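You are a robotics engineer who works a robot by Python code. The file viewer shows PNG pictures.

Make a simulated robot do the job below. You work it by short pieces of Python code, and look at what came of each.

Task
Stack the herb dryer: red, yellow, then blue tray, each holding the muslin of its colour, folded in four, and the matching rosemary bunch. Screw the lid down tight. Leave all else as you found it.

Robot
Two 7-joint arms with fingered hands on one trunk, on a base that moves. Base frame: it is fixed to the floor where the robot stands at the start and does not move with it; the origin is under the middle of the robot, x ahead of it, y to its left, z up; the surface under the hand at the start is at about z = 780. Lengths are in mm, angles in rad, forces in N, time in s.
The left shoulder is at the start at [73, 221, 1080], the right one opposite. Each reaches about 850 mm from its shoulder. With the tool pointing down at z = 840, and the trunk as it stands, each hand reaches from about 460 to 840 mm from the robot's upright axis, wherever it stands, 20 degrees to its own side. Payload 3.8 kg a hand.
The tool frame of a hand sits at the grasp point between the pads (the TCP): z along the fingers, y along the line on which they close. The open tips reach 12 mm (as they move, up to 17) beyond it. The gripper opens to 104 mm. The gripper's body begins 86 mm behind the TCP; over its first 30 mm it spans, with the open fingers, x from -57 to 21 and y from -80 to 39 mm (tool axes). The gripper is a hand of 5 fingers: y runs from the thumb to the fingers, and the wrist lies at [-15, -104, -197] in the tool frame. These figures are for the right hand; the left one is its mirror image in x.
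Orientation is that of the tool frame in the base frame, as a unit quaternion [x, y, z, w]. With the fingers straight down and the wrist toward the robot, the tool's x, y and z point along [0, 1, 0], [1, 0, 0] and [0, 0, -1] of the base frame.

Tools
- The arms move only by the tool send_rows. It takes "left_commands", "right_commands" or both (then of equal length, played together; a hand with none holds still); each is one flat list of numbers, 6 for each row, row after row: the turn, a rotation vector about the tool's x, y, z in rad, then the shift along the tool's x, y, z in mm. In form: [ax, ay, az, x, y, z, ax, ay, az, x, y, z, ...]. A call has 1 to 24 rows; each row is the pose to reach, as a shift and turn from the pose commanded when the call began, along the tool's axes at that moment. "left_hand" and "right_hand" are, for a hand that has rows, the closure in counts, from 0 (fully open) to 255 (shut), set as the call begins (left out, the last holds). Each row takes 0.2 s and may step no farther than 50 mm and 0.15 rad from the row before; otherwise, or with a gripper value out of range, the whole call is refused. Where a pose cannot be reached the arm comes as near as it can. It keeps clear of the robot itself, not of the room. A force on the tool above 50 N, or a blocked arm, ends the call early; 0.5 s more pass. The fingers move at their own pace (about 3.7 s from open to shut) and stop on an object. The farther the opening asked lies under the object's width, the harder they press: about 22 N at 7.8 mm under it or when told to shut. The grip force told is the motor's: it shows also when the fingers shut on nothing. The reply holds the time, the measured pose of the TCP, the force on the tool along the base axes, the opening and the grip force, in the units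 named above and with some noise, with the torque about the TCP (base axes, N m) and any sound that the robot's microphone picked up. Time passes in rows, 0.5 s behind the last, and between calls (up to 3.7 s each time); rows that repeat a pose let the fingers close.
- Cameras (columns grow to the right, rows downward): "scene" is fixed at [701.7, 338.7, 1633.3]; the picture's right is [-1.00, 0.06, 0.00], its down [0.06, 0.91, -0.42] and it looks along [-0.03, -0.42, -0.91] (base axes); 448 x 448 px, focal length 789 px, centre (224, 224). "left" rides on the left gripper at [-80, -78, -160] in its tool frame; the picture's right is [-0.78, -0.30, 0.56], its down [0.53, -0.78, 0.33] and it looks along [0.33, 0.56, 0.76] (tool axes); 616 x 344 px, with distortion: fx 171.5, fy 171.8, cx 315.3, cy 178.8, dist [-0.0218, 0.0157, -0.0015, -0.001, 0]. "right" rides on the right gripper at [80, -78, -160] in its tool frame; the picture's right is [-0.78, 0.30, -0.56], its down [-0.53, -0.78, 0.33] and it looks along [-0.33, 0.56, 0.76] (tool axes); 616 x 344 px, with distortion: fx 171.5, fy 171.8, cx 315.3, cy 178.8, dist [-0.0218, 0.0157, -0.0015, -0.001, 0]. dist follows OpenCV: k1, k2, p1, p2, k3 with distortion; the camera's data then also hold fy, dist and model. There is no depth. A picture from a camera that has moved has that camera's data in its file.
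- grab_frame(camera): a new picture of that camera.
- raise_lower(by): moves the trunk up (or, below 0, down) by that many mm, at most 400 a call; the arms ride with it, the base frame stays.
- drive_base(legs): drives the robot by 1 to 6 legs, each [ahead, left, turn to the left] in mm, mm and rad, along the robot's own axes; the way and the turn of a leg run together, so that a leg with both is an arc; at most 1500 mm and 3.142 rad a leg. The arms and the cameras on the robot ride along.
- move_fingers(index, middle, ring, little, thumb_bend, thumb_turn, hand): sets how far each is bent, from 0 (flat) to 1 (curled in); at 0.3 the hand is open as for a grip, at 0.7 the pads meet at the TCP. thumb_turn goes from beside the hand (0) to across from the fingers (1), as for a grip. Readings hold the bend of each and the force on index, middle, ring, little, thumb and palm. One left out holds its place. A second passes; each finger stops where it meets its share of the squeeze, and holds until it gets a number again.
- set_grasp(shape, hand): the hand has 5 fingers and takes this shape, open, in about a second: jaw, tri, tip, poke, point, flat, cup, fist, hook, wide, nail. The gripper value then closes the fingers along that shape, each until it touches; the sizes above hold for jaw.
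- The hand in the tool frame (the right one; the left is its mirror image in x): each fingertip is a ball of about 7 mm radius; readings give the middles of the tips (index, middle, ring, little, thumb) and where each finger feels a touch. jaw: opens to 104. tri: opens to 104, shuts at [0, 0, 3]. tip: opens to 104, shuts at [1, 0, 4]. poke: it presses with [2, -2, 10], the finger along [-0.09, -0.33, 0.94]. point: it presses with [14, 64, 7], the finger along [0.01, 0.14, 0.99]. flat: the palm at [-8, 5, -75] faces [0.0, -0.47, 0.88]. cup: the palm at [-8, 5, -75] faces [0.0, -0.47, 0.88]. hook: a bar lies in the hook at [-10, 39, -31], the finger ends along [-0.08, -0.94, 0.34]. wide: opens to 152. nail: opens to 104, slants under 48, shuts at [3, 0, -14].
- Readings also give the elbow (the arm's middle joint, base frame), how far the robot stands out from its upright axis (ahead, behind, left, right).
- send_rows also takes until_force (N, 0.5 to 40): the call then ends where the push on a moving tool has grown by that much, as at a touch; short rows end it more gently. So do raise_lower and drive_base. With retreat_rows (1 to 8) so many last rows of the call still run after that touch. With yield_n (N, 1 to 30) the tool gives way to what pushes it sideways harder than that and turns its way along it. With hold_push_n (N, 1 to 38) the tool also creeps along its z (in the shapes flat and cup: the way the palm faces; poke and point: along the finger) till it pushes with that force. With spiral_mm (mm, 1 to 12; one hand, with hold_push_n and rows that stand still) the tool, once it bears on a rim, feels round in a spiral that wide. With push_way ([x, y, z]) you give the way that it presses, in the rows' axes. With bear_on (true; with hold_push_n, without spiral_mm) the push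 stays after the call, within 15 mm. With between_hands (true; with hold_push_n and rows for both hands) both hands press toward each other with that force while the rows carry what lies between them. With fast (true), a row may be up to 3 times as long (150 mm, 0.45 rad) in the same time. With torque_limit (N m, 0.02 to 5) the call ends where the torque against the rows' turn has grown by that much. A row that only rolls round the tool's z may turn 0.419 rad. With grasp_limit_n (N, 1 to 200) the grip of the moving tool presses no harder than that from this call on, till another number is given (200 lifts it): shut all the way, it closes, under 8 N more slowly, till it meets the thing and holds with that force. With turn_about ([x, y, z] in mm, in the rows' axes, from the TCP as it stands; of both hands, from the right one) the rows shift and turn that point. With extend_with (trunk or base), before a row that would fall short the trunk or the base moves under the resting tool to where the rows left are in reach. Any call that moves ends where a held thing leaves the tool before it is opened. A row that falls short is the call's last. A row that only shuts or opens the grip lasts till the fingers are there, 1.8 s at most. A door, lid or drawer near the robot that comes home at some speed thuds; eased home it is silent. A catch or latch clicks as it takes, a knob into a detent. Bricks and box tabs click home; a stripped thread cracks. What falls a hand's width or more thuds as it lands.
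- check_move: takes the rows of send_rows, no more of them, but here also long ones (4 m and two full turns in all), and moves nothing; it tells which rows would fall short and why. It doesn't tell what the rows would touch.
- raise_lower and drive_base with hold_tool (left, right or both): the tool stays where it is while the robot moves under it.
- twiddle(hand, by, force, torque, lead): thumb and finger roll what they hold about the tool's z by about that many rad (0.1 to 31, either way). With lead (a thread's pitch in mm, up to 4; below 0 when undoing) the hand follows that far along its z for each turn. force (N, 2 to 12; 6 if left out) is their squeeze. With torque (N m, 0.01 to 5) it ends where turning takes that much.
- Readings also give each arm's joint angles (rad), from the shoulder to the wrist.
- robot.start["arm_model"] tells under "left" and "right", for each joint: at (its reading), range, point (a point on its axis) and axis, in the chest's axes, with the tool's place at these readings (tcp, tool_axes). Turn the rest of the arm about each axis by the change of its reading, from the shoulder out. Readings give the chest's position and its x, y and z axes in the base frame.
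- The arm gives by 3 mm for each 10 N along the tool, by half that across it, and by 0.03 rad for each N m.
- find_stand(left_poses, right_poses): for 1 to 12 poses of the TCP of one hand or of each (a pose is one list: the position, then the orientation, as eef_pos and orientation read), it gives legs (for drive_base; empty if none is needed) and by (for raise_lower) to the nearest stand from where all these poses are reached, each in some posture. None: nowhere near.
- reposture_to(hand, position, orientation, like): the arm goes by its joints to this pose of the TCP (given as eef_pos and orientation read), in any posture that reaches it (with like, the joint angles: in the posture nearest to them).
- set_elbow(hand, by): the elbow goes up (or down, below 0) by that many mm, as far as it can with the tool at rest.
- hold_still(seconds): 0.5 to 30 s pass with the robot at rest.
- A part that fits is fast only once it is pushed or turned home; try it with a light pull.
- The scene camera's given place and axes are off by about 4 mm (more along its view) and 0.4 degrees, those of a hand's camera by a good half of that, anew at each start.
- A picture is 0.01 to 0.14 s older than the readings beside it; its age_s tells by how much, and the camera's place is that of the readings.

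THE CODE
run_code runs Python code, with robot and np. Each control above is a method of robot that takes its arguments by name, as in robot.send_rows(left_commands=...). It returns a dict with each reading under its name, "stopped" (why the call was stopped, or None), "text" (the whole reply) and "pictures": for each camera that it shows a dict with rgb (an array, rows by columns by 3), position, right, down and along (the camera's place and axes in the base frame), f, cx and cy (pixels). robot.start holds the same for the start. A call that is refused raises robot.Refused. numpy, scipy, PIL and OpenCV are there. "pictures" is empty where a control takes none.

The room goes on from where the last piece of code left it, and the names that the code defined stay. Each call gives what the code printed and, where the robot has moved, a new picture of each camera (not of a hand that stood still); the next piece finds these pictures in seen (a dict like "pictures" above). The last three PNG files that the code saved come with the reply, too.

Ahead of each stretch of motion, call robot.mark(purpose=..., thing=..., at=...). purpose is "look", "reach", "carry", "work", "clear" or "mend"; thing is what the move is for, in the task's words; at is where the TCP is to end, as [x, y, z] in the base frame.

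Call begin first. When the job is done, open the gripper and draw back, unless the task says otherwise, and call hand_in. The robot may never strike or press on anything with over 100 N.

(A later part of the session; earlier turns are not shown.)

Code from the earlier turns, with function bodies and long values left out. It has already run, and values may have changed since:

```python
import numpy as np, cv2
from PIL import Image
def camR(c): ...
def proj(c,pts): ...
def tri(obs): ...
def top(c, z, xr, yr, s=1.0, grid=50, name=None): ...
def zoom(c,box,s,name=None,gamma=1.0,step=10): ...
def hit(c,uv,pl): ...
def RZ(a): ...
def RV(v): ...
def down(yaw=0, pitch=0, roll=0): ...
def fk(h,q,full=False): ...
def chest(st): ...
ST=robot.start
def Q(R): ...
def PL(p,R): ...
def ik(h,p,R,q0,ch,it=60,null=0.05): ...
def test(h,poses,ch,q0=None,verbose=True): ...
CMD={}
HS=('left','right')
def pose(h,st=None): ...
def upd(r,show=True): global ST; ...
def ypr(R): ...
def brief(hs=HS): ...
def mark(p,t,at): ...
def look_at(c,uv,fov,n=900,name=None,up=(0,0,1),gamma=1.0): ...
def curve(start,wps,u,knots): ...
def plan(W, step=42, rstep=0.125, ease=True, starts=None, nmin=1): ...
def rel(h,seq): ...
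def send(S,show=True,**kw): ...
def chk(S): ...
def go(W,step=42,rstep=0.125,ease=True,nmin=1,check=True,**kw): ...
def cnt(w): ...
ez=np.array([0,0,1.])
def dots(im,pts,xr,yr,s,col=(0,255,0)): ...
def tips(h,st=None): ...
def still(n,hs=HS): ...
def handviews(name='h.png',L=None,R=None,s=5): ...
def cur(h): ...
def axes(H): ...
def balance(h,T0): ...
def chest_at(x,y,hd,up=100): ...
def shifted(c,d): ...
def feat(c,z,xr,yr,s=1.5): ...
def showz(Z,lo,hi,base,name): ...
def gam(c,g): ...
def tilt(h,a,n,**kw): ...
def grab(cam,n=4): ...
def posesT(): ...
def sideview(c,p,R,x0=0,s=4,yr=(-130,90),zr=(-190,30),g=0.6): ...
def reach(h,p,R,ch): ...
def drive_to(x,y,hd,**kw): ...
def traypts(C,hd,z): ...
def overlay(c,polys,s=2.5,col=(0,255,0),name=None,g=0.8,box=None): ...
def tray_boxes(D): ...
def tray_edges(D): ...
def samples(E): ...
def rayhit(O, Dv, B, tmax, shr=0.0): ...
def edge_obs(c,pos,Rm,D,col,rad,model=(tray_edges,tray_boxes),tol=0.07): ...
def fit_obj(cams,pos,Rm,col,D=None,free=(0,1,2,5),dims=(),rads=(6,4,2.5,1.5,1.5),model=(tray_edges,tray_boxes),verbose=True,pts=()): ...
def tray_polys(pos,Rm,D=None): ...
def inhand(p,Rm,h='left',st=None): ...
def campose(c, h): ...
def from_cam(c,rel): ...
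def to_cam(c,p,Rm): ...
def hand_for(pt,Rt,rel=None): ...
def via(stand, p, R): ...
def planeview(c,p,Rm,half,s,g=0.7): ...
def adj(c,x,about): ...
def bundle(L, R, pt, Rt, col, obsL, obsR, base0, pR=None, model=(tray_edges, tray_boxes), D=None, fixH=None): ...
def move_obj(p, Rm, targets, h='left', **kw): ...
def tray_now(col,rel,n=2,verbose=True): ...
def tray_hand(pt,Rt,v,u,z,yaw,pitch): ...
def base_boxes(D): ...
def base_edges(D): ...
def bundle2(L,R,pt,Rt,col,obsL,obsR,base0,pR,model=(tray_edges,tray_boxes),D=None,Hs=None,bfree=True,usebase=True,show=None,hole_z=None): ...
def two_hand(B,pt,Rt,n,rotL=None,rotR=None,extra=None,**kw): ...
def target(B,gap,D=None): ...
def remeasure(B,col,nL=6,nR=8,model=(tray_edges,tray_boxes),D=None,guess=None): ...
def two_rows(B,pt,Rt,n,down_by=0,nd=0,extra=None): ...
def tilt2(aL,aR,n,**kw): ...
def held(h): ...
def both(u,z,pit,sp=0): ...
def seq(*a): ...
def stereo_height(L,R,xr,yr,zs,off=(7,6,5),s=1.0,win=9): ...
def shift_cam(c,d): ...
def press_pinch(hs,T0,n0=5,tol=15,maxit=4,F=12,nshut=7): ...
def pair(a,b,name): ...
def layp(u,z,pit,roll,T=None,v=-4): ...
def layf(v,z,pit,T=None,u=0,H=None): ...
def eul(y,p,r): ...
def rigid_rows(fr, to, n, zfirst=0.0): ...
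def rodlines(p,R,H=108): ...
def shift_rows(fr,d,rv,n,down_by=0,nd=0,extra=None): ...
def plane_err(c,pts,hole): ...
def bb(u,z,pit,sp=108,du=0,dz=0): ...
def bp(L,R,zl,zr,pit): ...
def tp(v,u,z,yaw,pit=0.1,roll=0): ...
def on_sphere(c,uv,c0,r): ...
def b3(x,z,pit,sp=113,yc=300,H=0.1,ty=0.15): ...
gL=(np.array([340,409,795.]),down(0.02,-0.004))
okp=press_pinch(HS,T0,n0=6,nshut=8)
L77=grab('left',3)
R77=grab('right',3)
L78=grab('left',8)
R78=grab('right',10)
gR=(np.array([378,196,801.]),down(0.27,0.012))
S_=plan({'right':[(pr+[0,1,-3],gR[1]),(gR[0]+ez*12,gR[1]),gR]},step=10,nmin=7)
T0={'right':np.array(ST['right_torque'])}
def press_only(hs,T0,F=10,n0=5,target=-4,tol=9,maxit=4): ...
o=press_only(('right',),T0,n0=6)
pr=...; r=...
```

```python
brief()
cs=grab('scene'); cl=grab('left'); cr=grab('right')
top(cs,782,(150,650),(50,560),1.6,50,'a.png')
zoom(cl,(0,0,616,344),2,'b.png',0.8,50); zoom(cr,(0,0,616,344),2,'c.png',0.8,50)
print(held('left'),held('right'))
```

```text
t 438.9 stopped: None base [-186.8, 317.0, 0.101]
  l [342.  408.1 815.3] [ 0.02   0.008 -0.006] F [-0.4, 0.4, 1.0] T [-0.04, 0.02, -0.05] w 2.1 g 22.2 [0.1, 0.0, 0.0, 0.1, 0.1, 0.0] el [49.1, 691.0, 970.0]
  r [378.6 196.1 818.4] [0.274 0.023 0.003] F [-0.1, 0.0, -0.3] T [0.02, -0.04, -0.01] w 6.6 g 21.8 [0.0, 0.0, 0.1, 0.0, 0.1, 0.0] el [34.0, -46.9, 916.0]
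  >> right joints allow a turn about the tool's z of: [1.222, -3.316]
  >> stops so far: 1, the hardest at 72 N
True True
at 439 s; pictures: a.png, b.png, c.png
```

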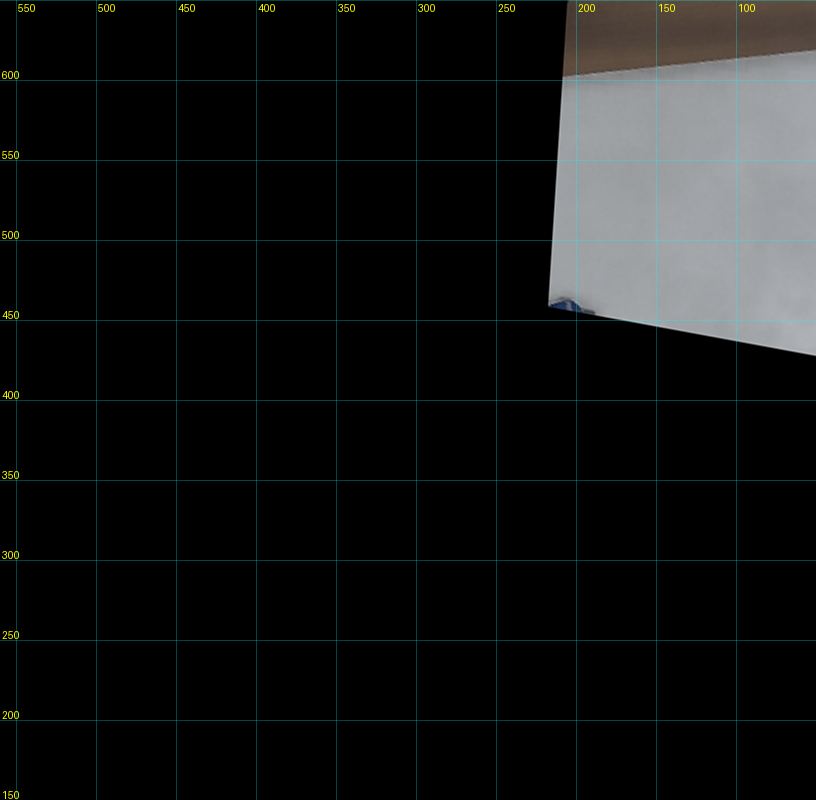

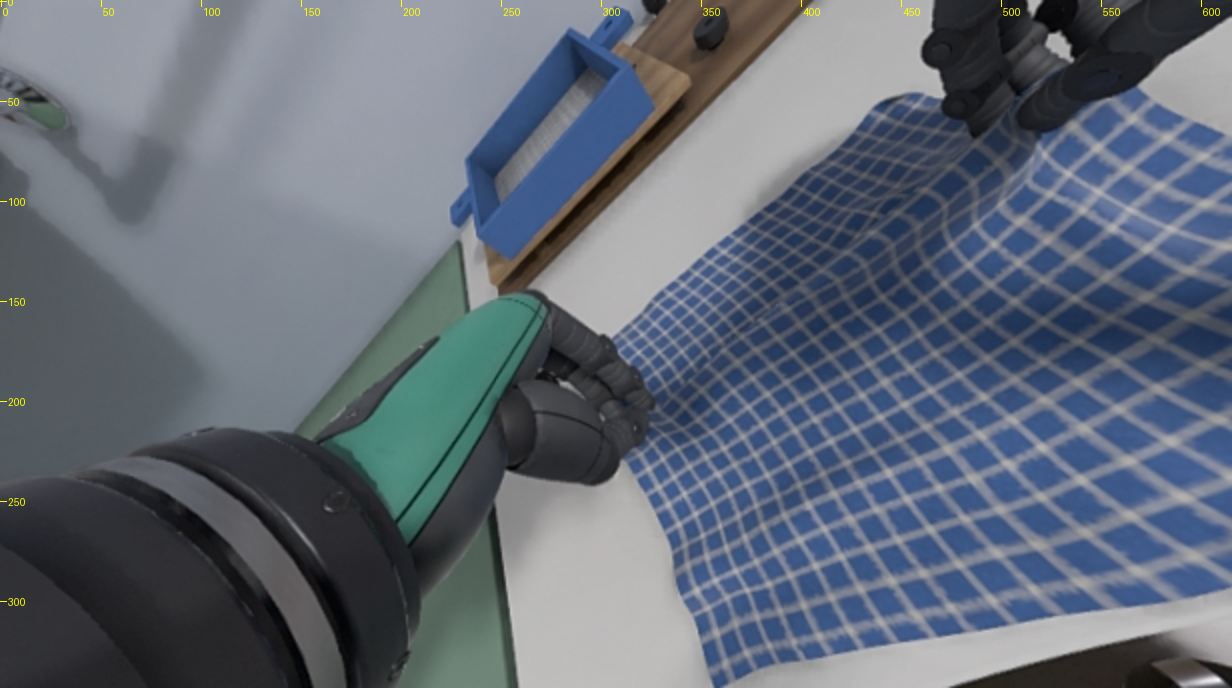

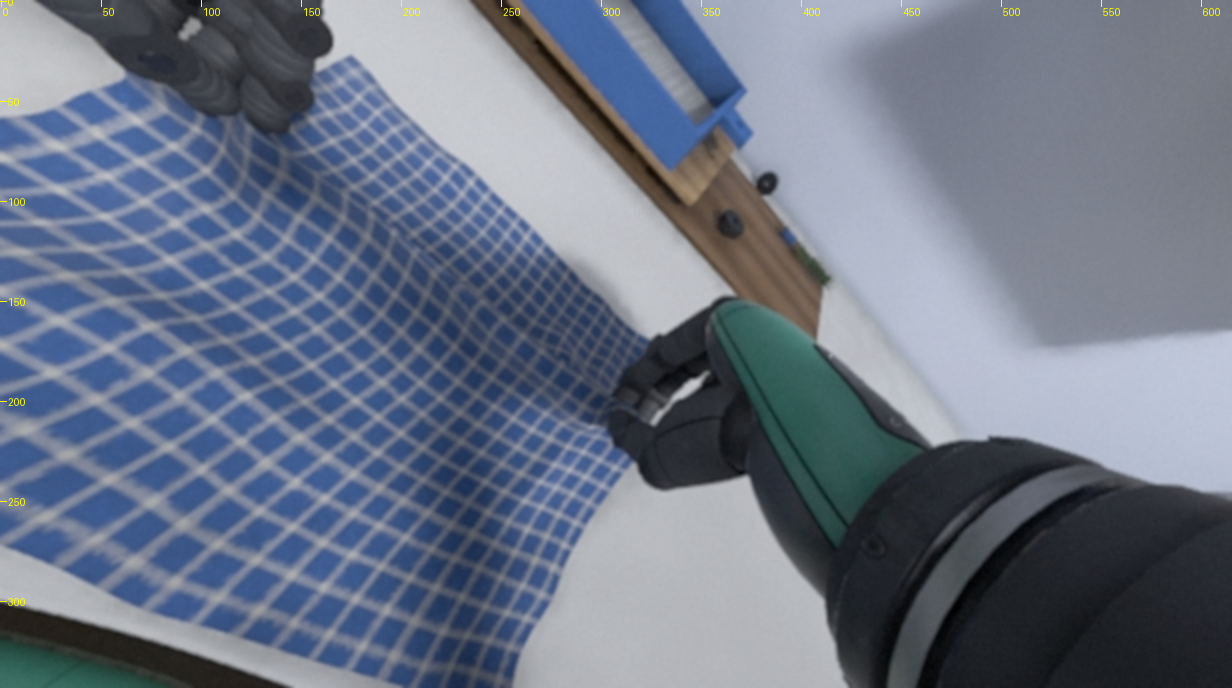

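```python
W=seq(b3(354,70,0.02,108,yc=305,ty=0.12),b3(345,120,0.04,109,yc=305,ty=0.12),b3(320,162,0.06,110,yc=305,ty=0.12),b3(285,178,0.08,110,yc=305,ty=0.12))
for h in HS: print([np.round(w[0]) for w in W[h]])
mark('work','blue muslin',W['left'][-1][0])
r=go(W,step=22)
print(held('left'),held('right'))
cl=grab('left'); cr=grab('right')
zoom(cl,(0,0,616,344),2,'b.png',0.8,50); zoom(cr,(0,0,616,344),2,'c.png',0.8,50)
```

```text
[array([343., 408., 860.]), array([334., 408., 910.]), array([309., 406., 952.]), array([274., 403., 968.])]
[array([372., 198., 865.]), array([363., 196., 915.]), array([338., 193., 957.]), array([303., 189., 973.])]
check: every row is in reach
t 441.4 stopped: None base [-186.8, 317.0, 0.101]
  l [273.6 403.7 967.4] [-0.024  0.078  0.002] F [0.1, 0.5, 0.4] T [-0.06, 0.05, -0.07] w 0.0 g 21.5 [0.0, 0.1, 0.0, 0.1, 0.0, 0.0] el [67.0, 704.2, 1012.1]
  r [302.9 189.8 972.5] [ 0.217  0.077 -0.003] F [-0.1, 0.2, -0.2] T [0.01, -0.01, -0.02] w 3.7 g 22.1 [0.1, 0.0, 0.0, 0.0, 0.1, 0.1] el [58.0, -56.9, 942.2]
  >> left joints allow a turn about the tool's z of: [4.014, -1.745]
  >> right joints allow a turn about the tool's z of: [2.269, -3.84]
  >> stops so far: 1, the hardest at 72 N
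False True
at 443 s; pictures: scene, right, left, b.png, c.png
```

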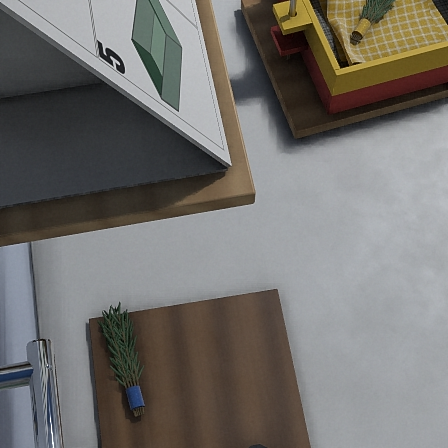

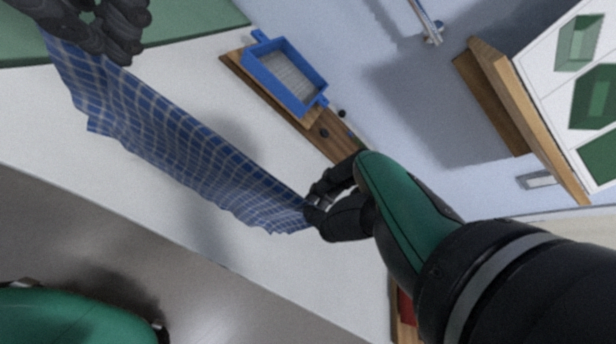

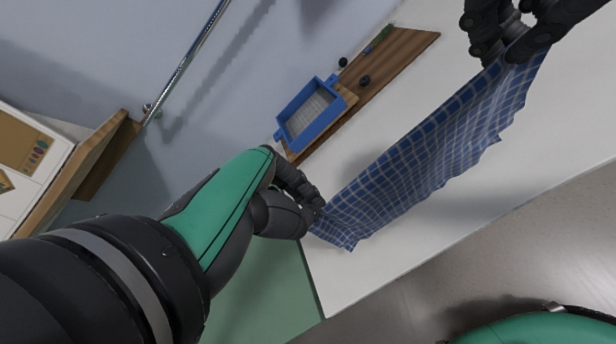

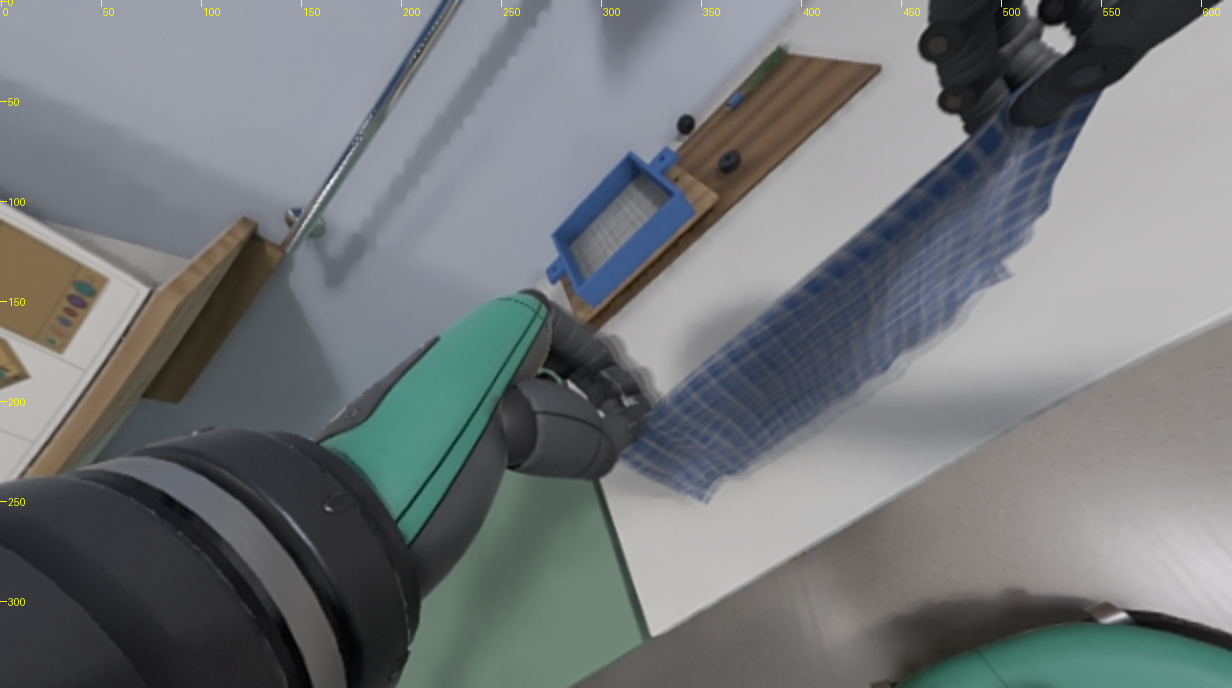

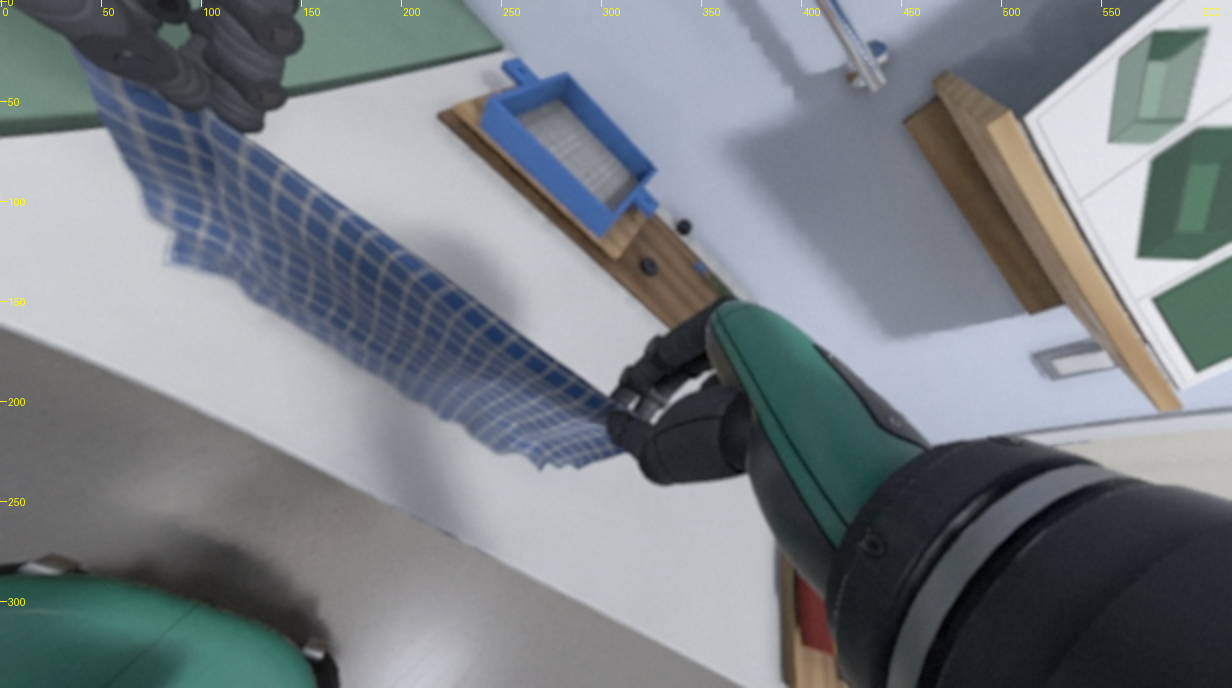

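```python
cl=grab('left',2); cr=grab('right',2)
zoom(cl,(200,0,616,344),3,'b.png',0.8,50); zoom(cr,(0,0,416,344),3,'c.png',0.8,50)
print(ST['left_fingertips'],ST['right_fingertips'])
r=robot.grab_frame(camera='left'); print(r['text'])
```

```text
[[-11.5, 5.9, 3.6], [11.7, 7.5, 5.0], [28.1, 2.1, 1.4], [42.2, 4.1, -12.4], [-0.1, 0.1, 0.4]] [[6.5, 12.0, 4.1], [-10.6, 9.6, 3.7], [-28.5, 4.0, 0.7], [-41.7, 6.2, -11.9], [3.4, -0.7, 0.0]]
taken
at 443 s; pictures: b.png, c.png
```

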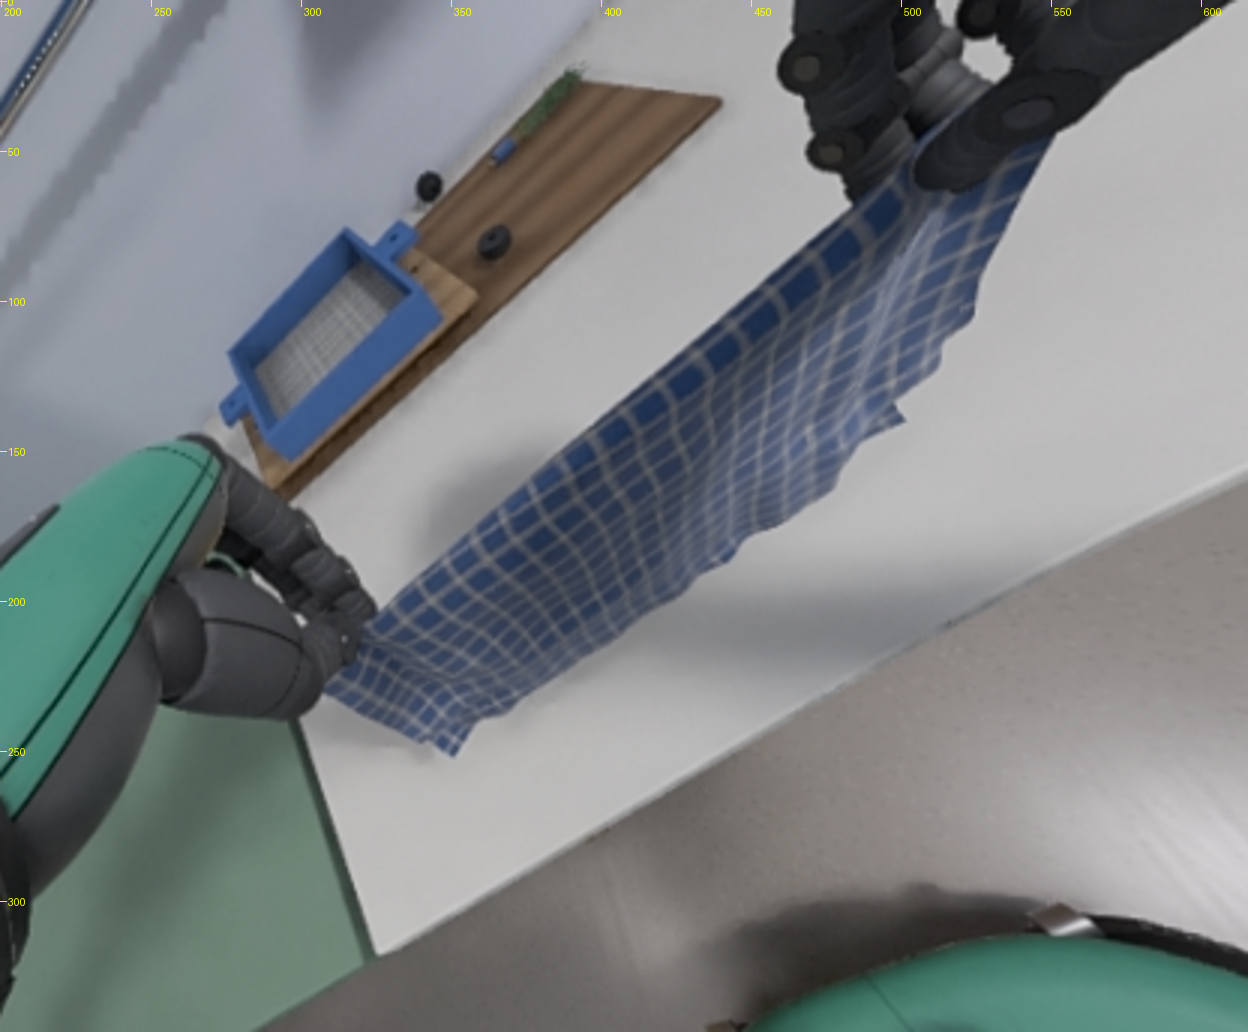

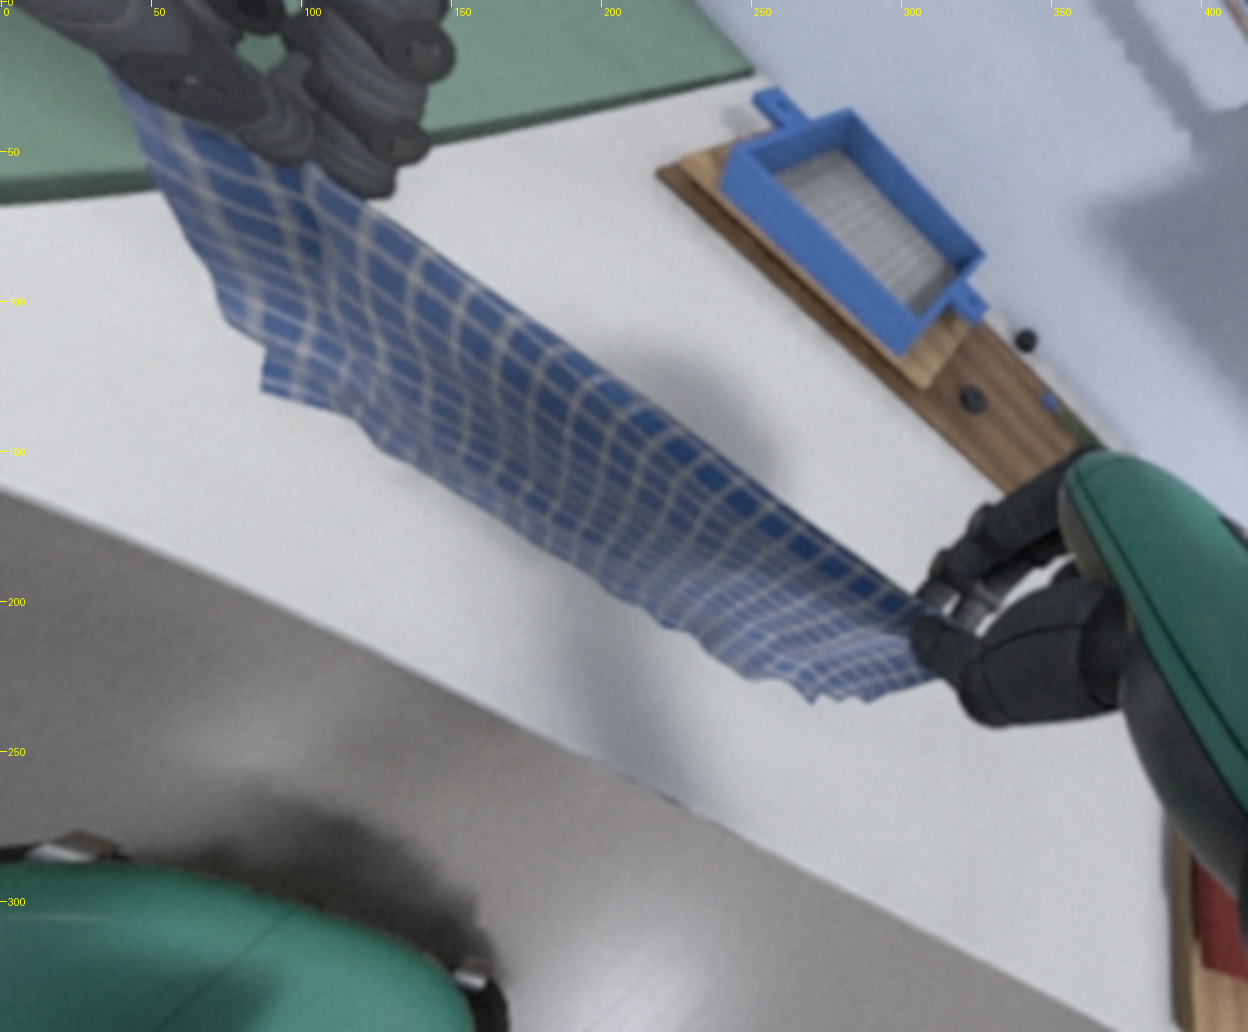

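```python
cl=grab('left',6); cr=grab('right',6)
a=zoom(cl,(300,190,400,270),7,None,0.7,10); b=zoom(cl,(440,40,560,180),5,None,0.7,10)
c=zoom(cr,(40,50,160,170),5,None,0.7,10); d=zoom(cr,(220,180,320,260),7,None,0.7,10)
im=Image.new('RGB',(1320,1310)); im.paste(a,(0,0)); im.paste(b,(710,0)); im.paste(c,(0,705)); im.paste(d,(610,705)); im.save('a.png')
print(tri([(cl,(351,251)),(cr,(87,129))]), tri([(cl,(501,139)),(cr,(270,233))]))
print(tri([(cl,(340,247)),(cr,(74,106))]), tri([(cl,(523,104)),(cr,(289,233))]))
```

```text
(array([252.7, 429.8, 854.3]), array([4.2, 4.2])) (array([292.6, 185.7, 851.8]), array([4.8, 4.8]))
(array([254.1, 428. , 892.6]), array([4., 4.])) (array([292.6, 174.7, 901.4]), array([3.5, 3.5]))
at 443 s; pictures: a.png
```

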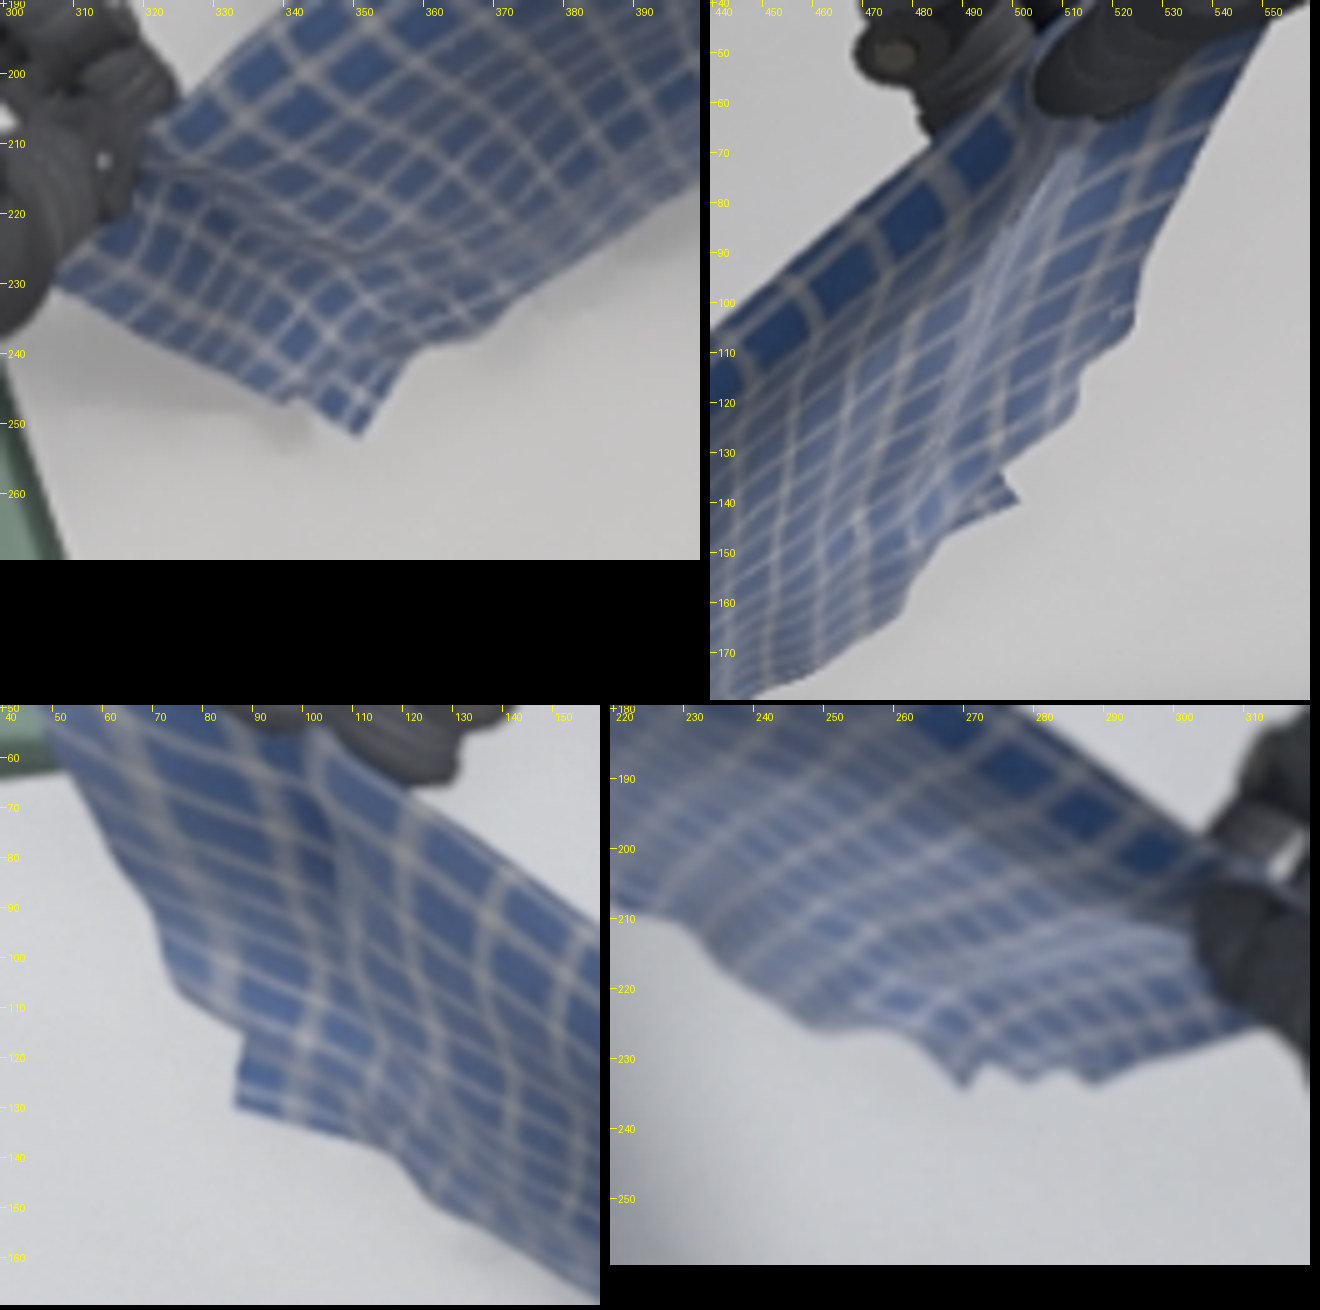

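```python
k=dict(yc=305,ty=0.12)
W=seq(b3(318,142,0.05,110,**k),b3(370,99,0.02,110,**k),b3(427,53,-0.04,110,**k),b3(467,22,-0.09,110,**k),b3(490,10,-0.12,110,**k))
mark('work','blue muslin',W['left'][-1][0])
r=go(W,step=26)
print(held('left'),held('right'))
cl=grab('left',3); cr=grab('right',3)
a=top(cl,783,(280,560),(120,500),2,50); b=top(cr,788,(280,560),(120,500),2,50)
im=Image.new('RGB',(a.width*2+10,a.height)); im.paste(a,(0,0)); im.paste(b,(a.width+10,0)); im.save('a.png')
```

```text
check: every row is in reach
t 446.3 stopped: None base [-186.8, 317.0, 0.101]
  l [480. 423. 801.] [-0.02  -0.117 -0.003] F [0.0, 0.2, 0.7] T [-0.13, 0.0, -0.06] w 0.3 g 22.0 [0.0, 0.0, 0.1, 0.1, 0.0, 0.0] el [112.0, 600.0, 1005.9]
  r [508.3 209.8 806.1] [ 0.221 -0.117 -0.001] F [-0.7, 0.8, 0.1] T [-0.02, -0.07, -0.03] w 3.7 g 22.0 [0.0, 0.0, 0.0, 0.0, 0.0, 0.0] el [133.0, 51.0, 965.1]
  >> left joints allow a turn about the tool's z of: [0.873, -0.873]
  >> right joints allow a turn about the tool's z of: [1.222, -0.873]
  >> stops so far: 1, the hardest at 72 N
False True
at 446 s; pictures: scene, right, left, a.png
```

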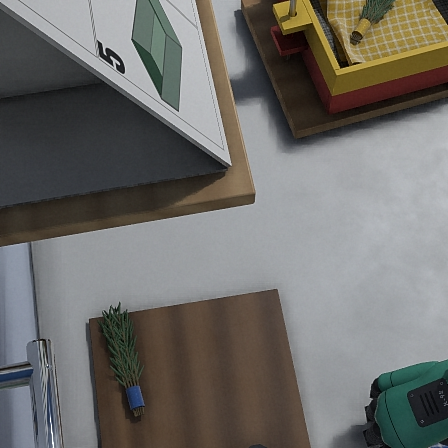

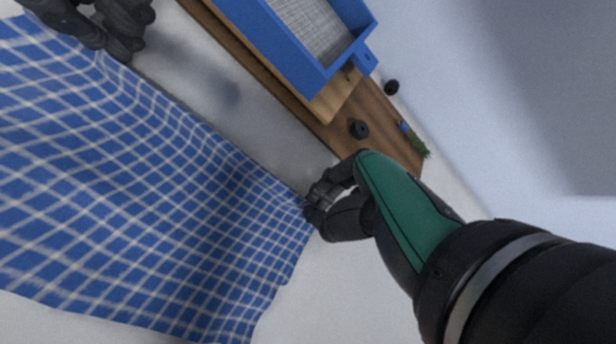

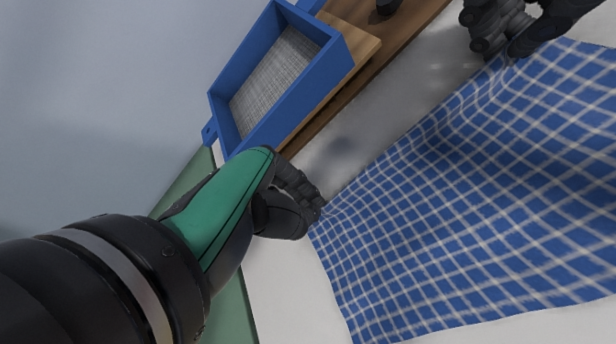

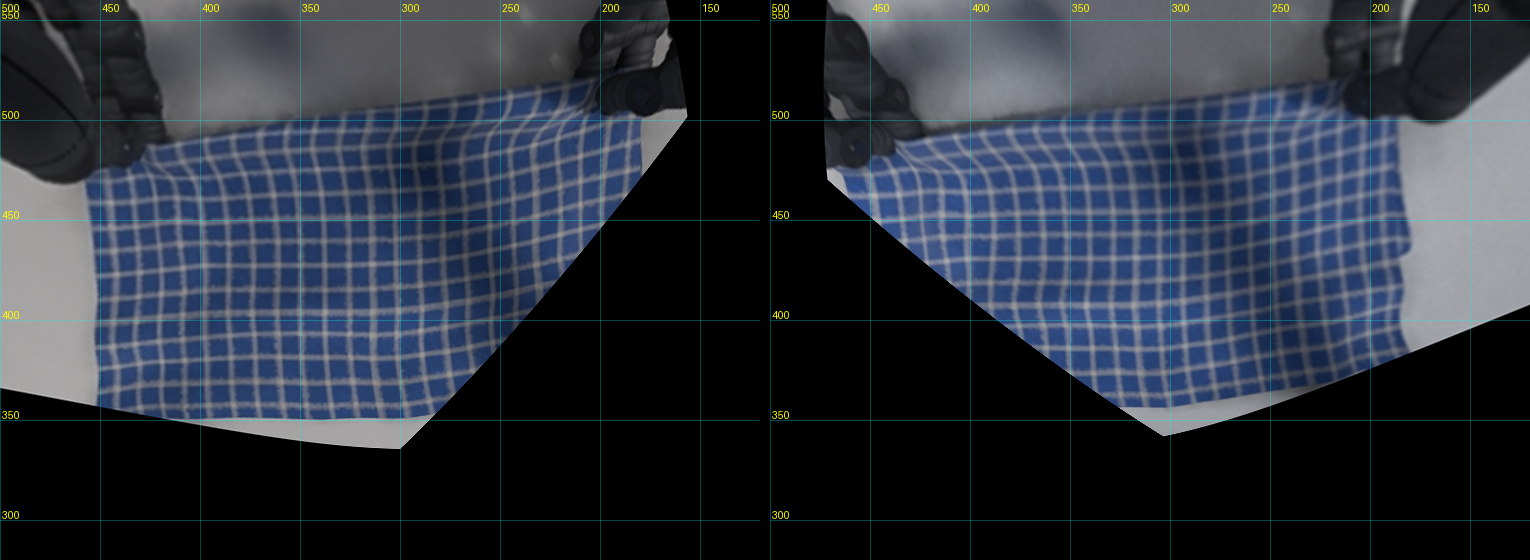

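```python
cl=grab('left',8); cr=grab('right',8)
zoom(cr,(120,160,340,344),6,'a.png',0.7,20); zoom(cl,(380,20,616,344),4,'b.png',0.7,20); zoom(cl,(280,180,480,344),6,'c.png',0.7,20)
```

```text
at 446 s; pictures: a.png, b.png, c.png
```

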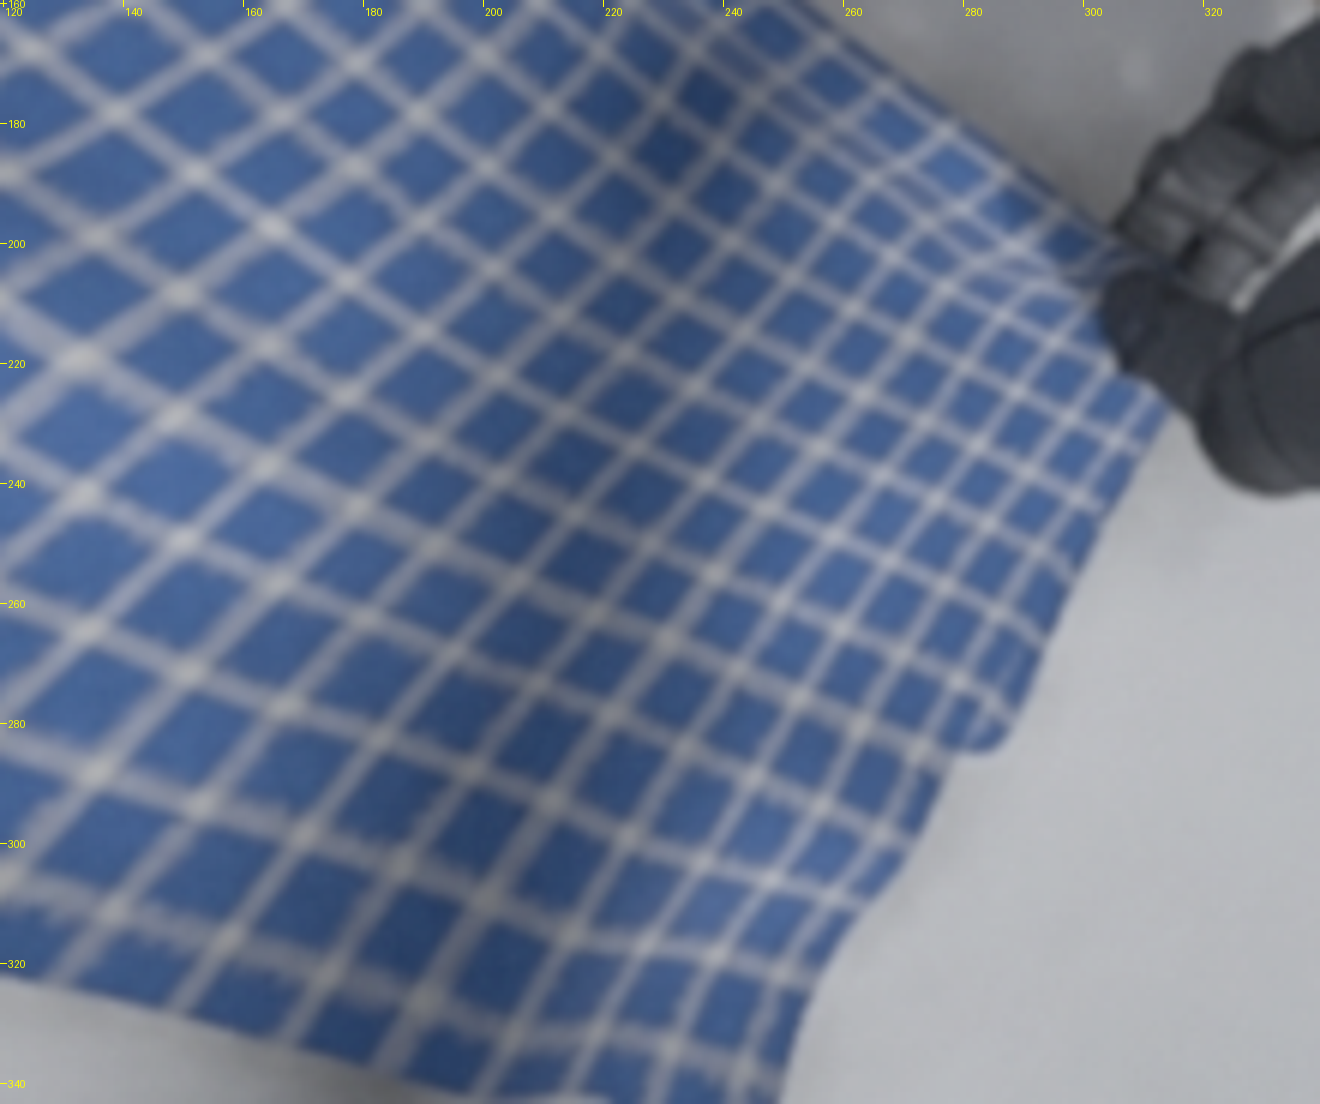

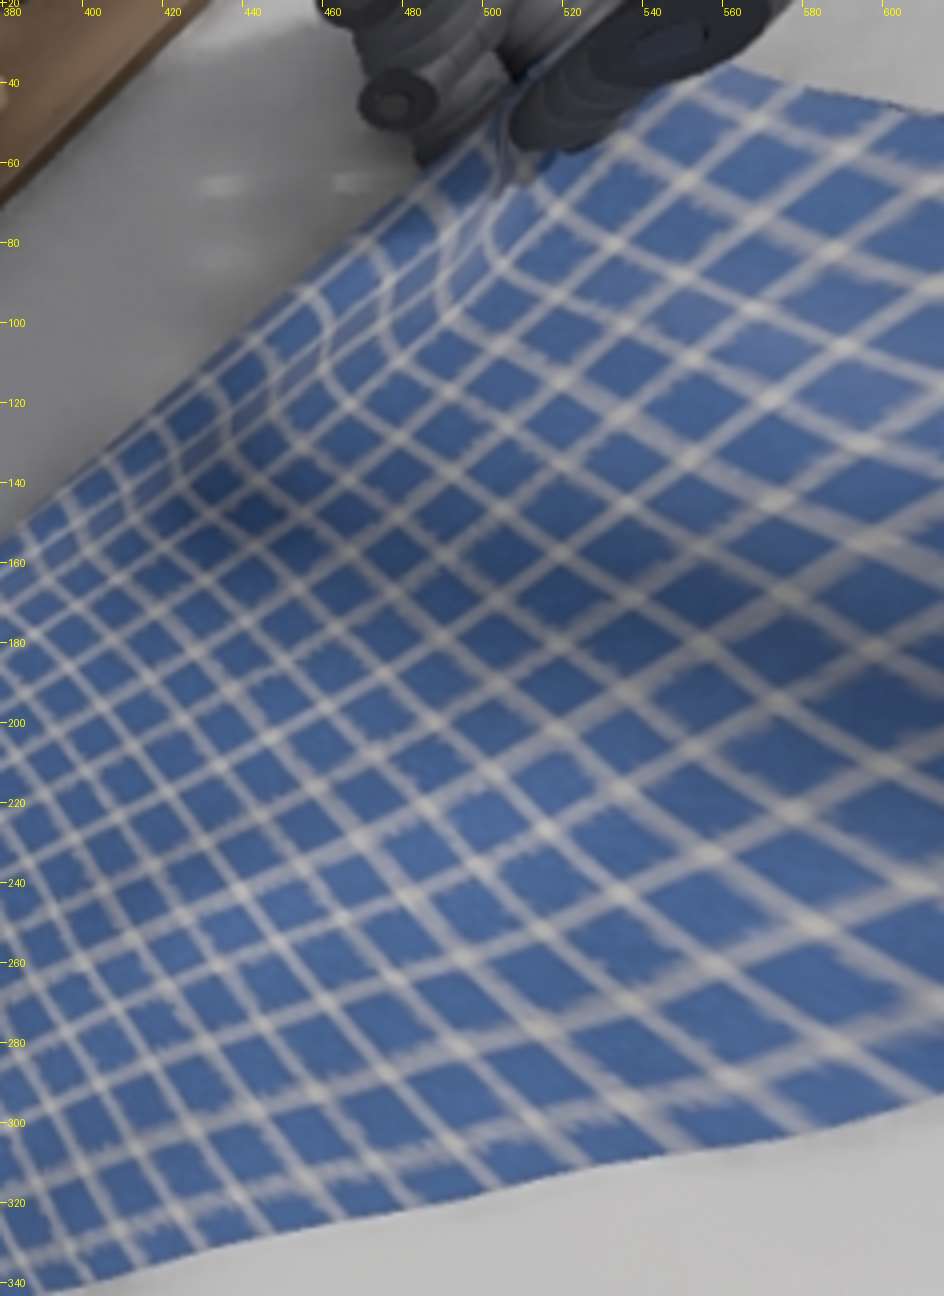

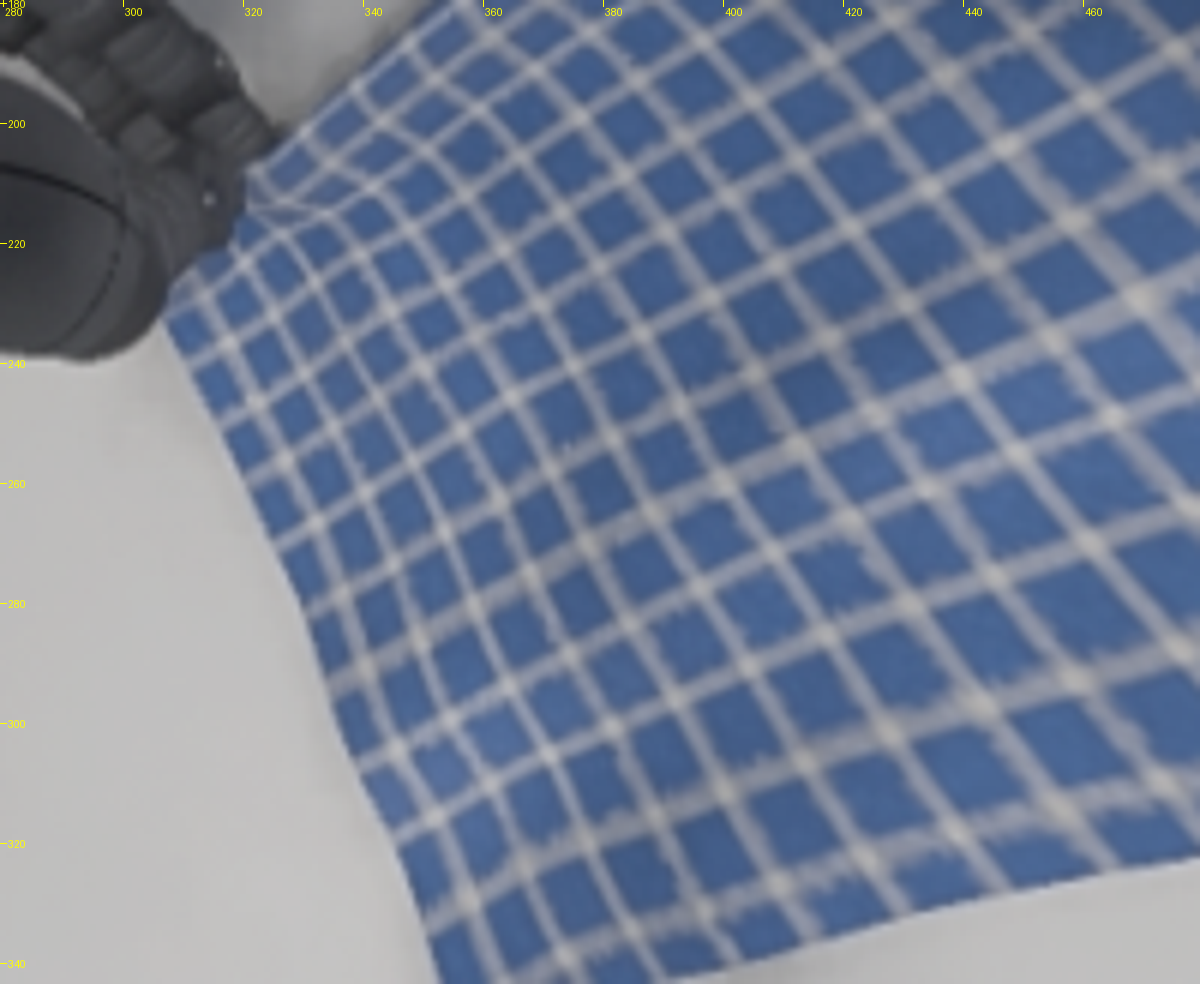

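```python
from scipy import ndimage as ndi
def warp(c,X,Y,Z):
    uv=proj(c,np.stack([X,Y,Z],-1)); uv=np.nan_to_num(uv,nan=-1e4).clip(-1e4,1e4).astype(np.float32)
    g=np.asarray(c['rgb']).astype(np.float32)[...,0]
    ok=(uv[...,0]>1)&(uv[...,0]<614)&(uv[...,1]>1)&(uv[...,1]<342)
    return cv2.remap(g,uv[...,0],uv[...,1],cv2.INTER_CUBIC),ok
xs=np.arange(530,340,-0.5); ys=np.arange(460,170,-0.5); X,Y=np.meshgrid(xs,ys,indexing='ij')
def ncc(a,b,s):
    f=lambda x: ndi.gaussian_filter(x,s)
    a=a-f(a); b=b-f(b); return f(a*b)/np.sqrt(f(a*a)*f(b*b)+1e-6)
best=None
for dx in np.arange(2,12.1,1):
    sc=[]
    for z in np.arange(772,812,2.):
        a,o1=warp(cl,X,Y,np.full_like(X,z)); b,o2=warp(cr,X+dx,Y+5,np.full_like(X,z+5)); sc.append(ncc(a,b,10))
    m=np.max(sc,0); msk=o1&o2&(X<480)&(X>365)&(Y<420)&(Y>230)
    print(dx,round(float(m[msk].mean()),3),end='; ')
    if best is None or m[msk].mean()>best[0]: best=(m[msk].mean(),dx)
dx=best[1]; zs=np.arange(772,812,0.5); sc=[]
for z in zs:
    a,o1=warp(cl,X,Y,np.full_like(X,z)); b,o2=warp(cr,X+dx,Y+5,np.full_like(X,z+5)); sc.append(ncc(a,b,7))
sc=np.array(sc); Z=zs[sc.argmax(0)]; m=sc.max(0)
v=np.clip((Z-775)/30,0,1); im=cv2.applyColorMap((v*255).astype(np.uint8),cv2.COLORMAP_TURBO)[...,::-1].copy(); im[(m<0.6)|~(o1&o2)]=0
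Image.fromarray(im).resize((im.shape[1]*2,im.shape[0]*2)).save('a.png')
print(); print('   ',np.arange(440,190,-20))
for x in range(510,350,-10): print(x,[ (int(Z[int((530-x)*2),int((460-y)*2)]-770) if m[int((530-x)*2),int((460-y)*2)]>0.6 else -1) for y in range(440,190,-20)])
```

```text
2.0 0.81; 3.0 0.914; 4.0 0.831; 5.0 0.647; 6.0 0.427; 7.0 0.274; 8.0 0.222; 9.0 0.24; 10.0 0.3; 11.0 0.39; 12.0 0.503; 
    [440 420 400 380 360 340 320 300 280 260 240 220 200]
510 [-1, -1, 2, 9, 20, 22, -1, -1, -1, -1, -1, -1, -1]
500 [-1, 40, 18, 29, 38, 41, 26, -1, -1, -1, -1, -1, -1]
490 [-1, 15, 25, 41, 26, 27, 27, -1, -1, -1, -1, -1, 18]
480 [-1, -1, 22, 11, 12, 10, 12, 12, 11, 11, 12, 13, 16]
470 [8, 6, 6, 6, 6, 6, 8, 9, 10, 11, 12, 14, 15]
460 [5, 7, 5, 5, 5, 5, 34, 37, 10, 11, 12, 15, 14]
450 [4, 7, 5, 5, 5, 5, 7, 36, 9, 11, 13, 16, -1]
440 [-1, 7, 7, 5, 5, 6, 7, 8, 9, 11, 13, 15, -1]
430 [-1, 5, 9, 6, 5, 6, 7, 8, 9, 12, 14, 15, -1]
420 [-1, -1, 8, 8, 6, 7, 8, 9, 10, 13, 15, -1, -1]
410 [-1, -1, 8, 9, 9, 10, 10, 11, 37, 13, 13, -1, -1]
400 [-1, -1, -1, 7, 8, 9, 9, 10, 36, 11, 11, -1, -1]
390 [-1, -1, -1, -1, 4, 5, 6, 8, 10, 10, -1, -1, -1]
380 [-1, -1, -1, -1, 2, 4, 5, 7, 10, 10, -1, -1, -1]
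370 [-1, -1, -1, -1, -1, 4, 5, 8, -1, -1, -1, -1, -1]
360 [-1, -1, -1, -1, -1, -1, 5, -1, -1, -1, -1, -1, -1]
at 446 s; pictures: a.png
```

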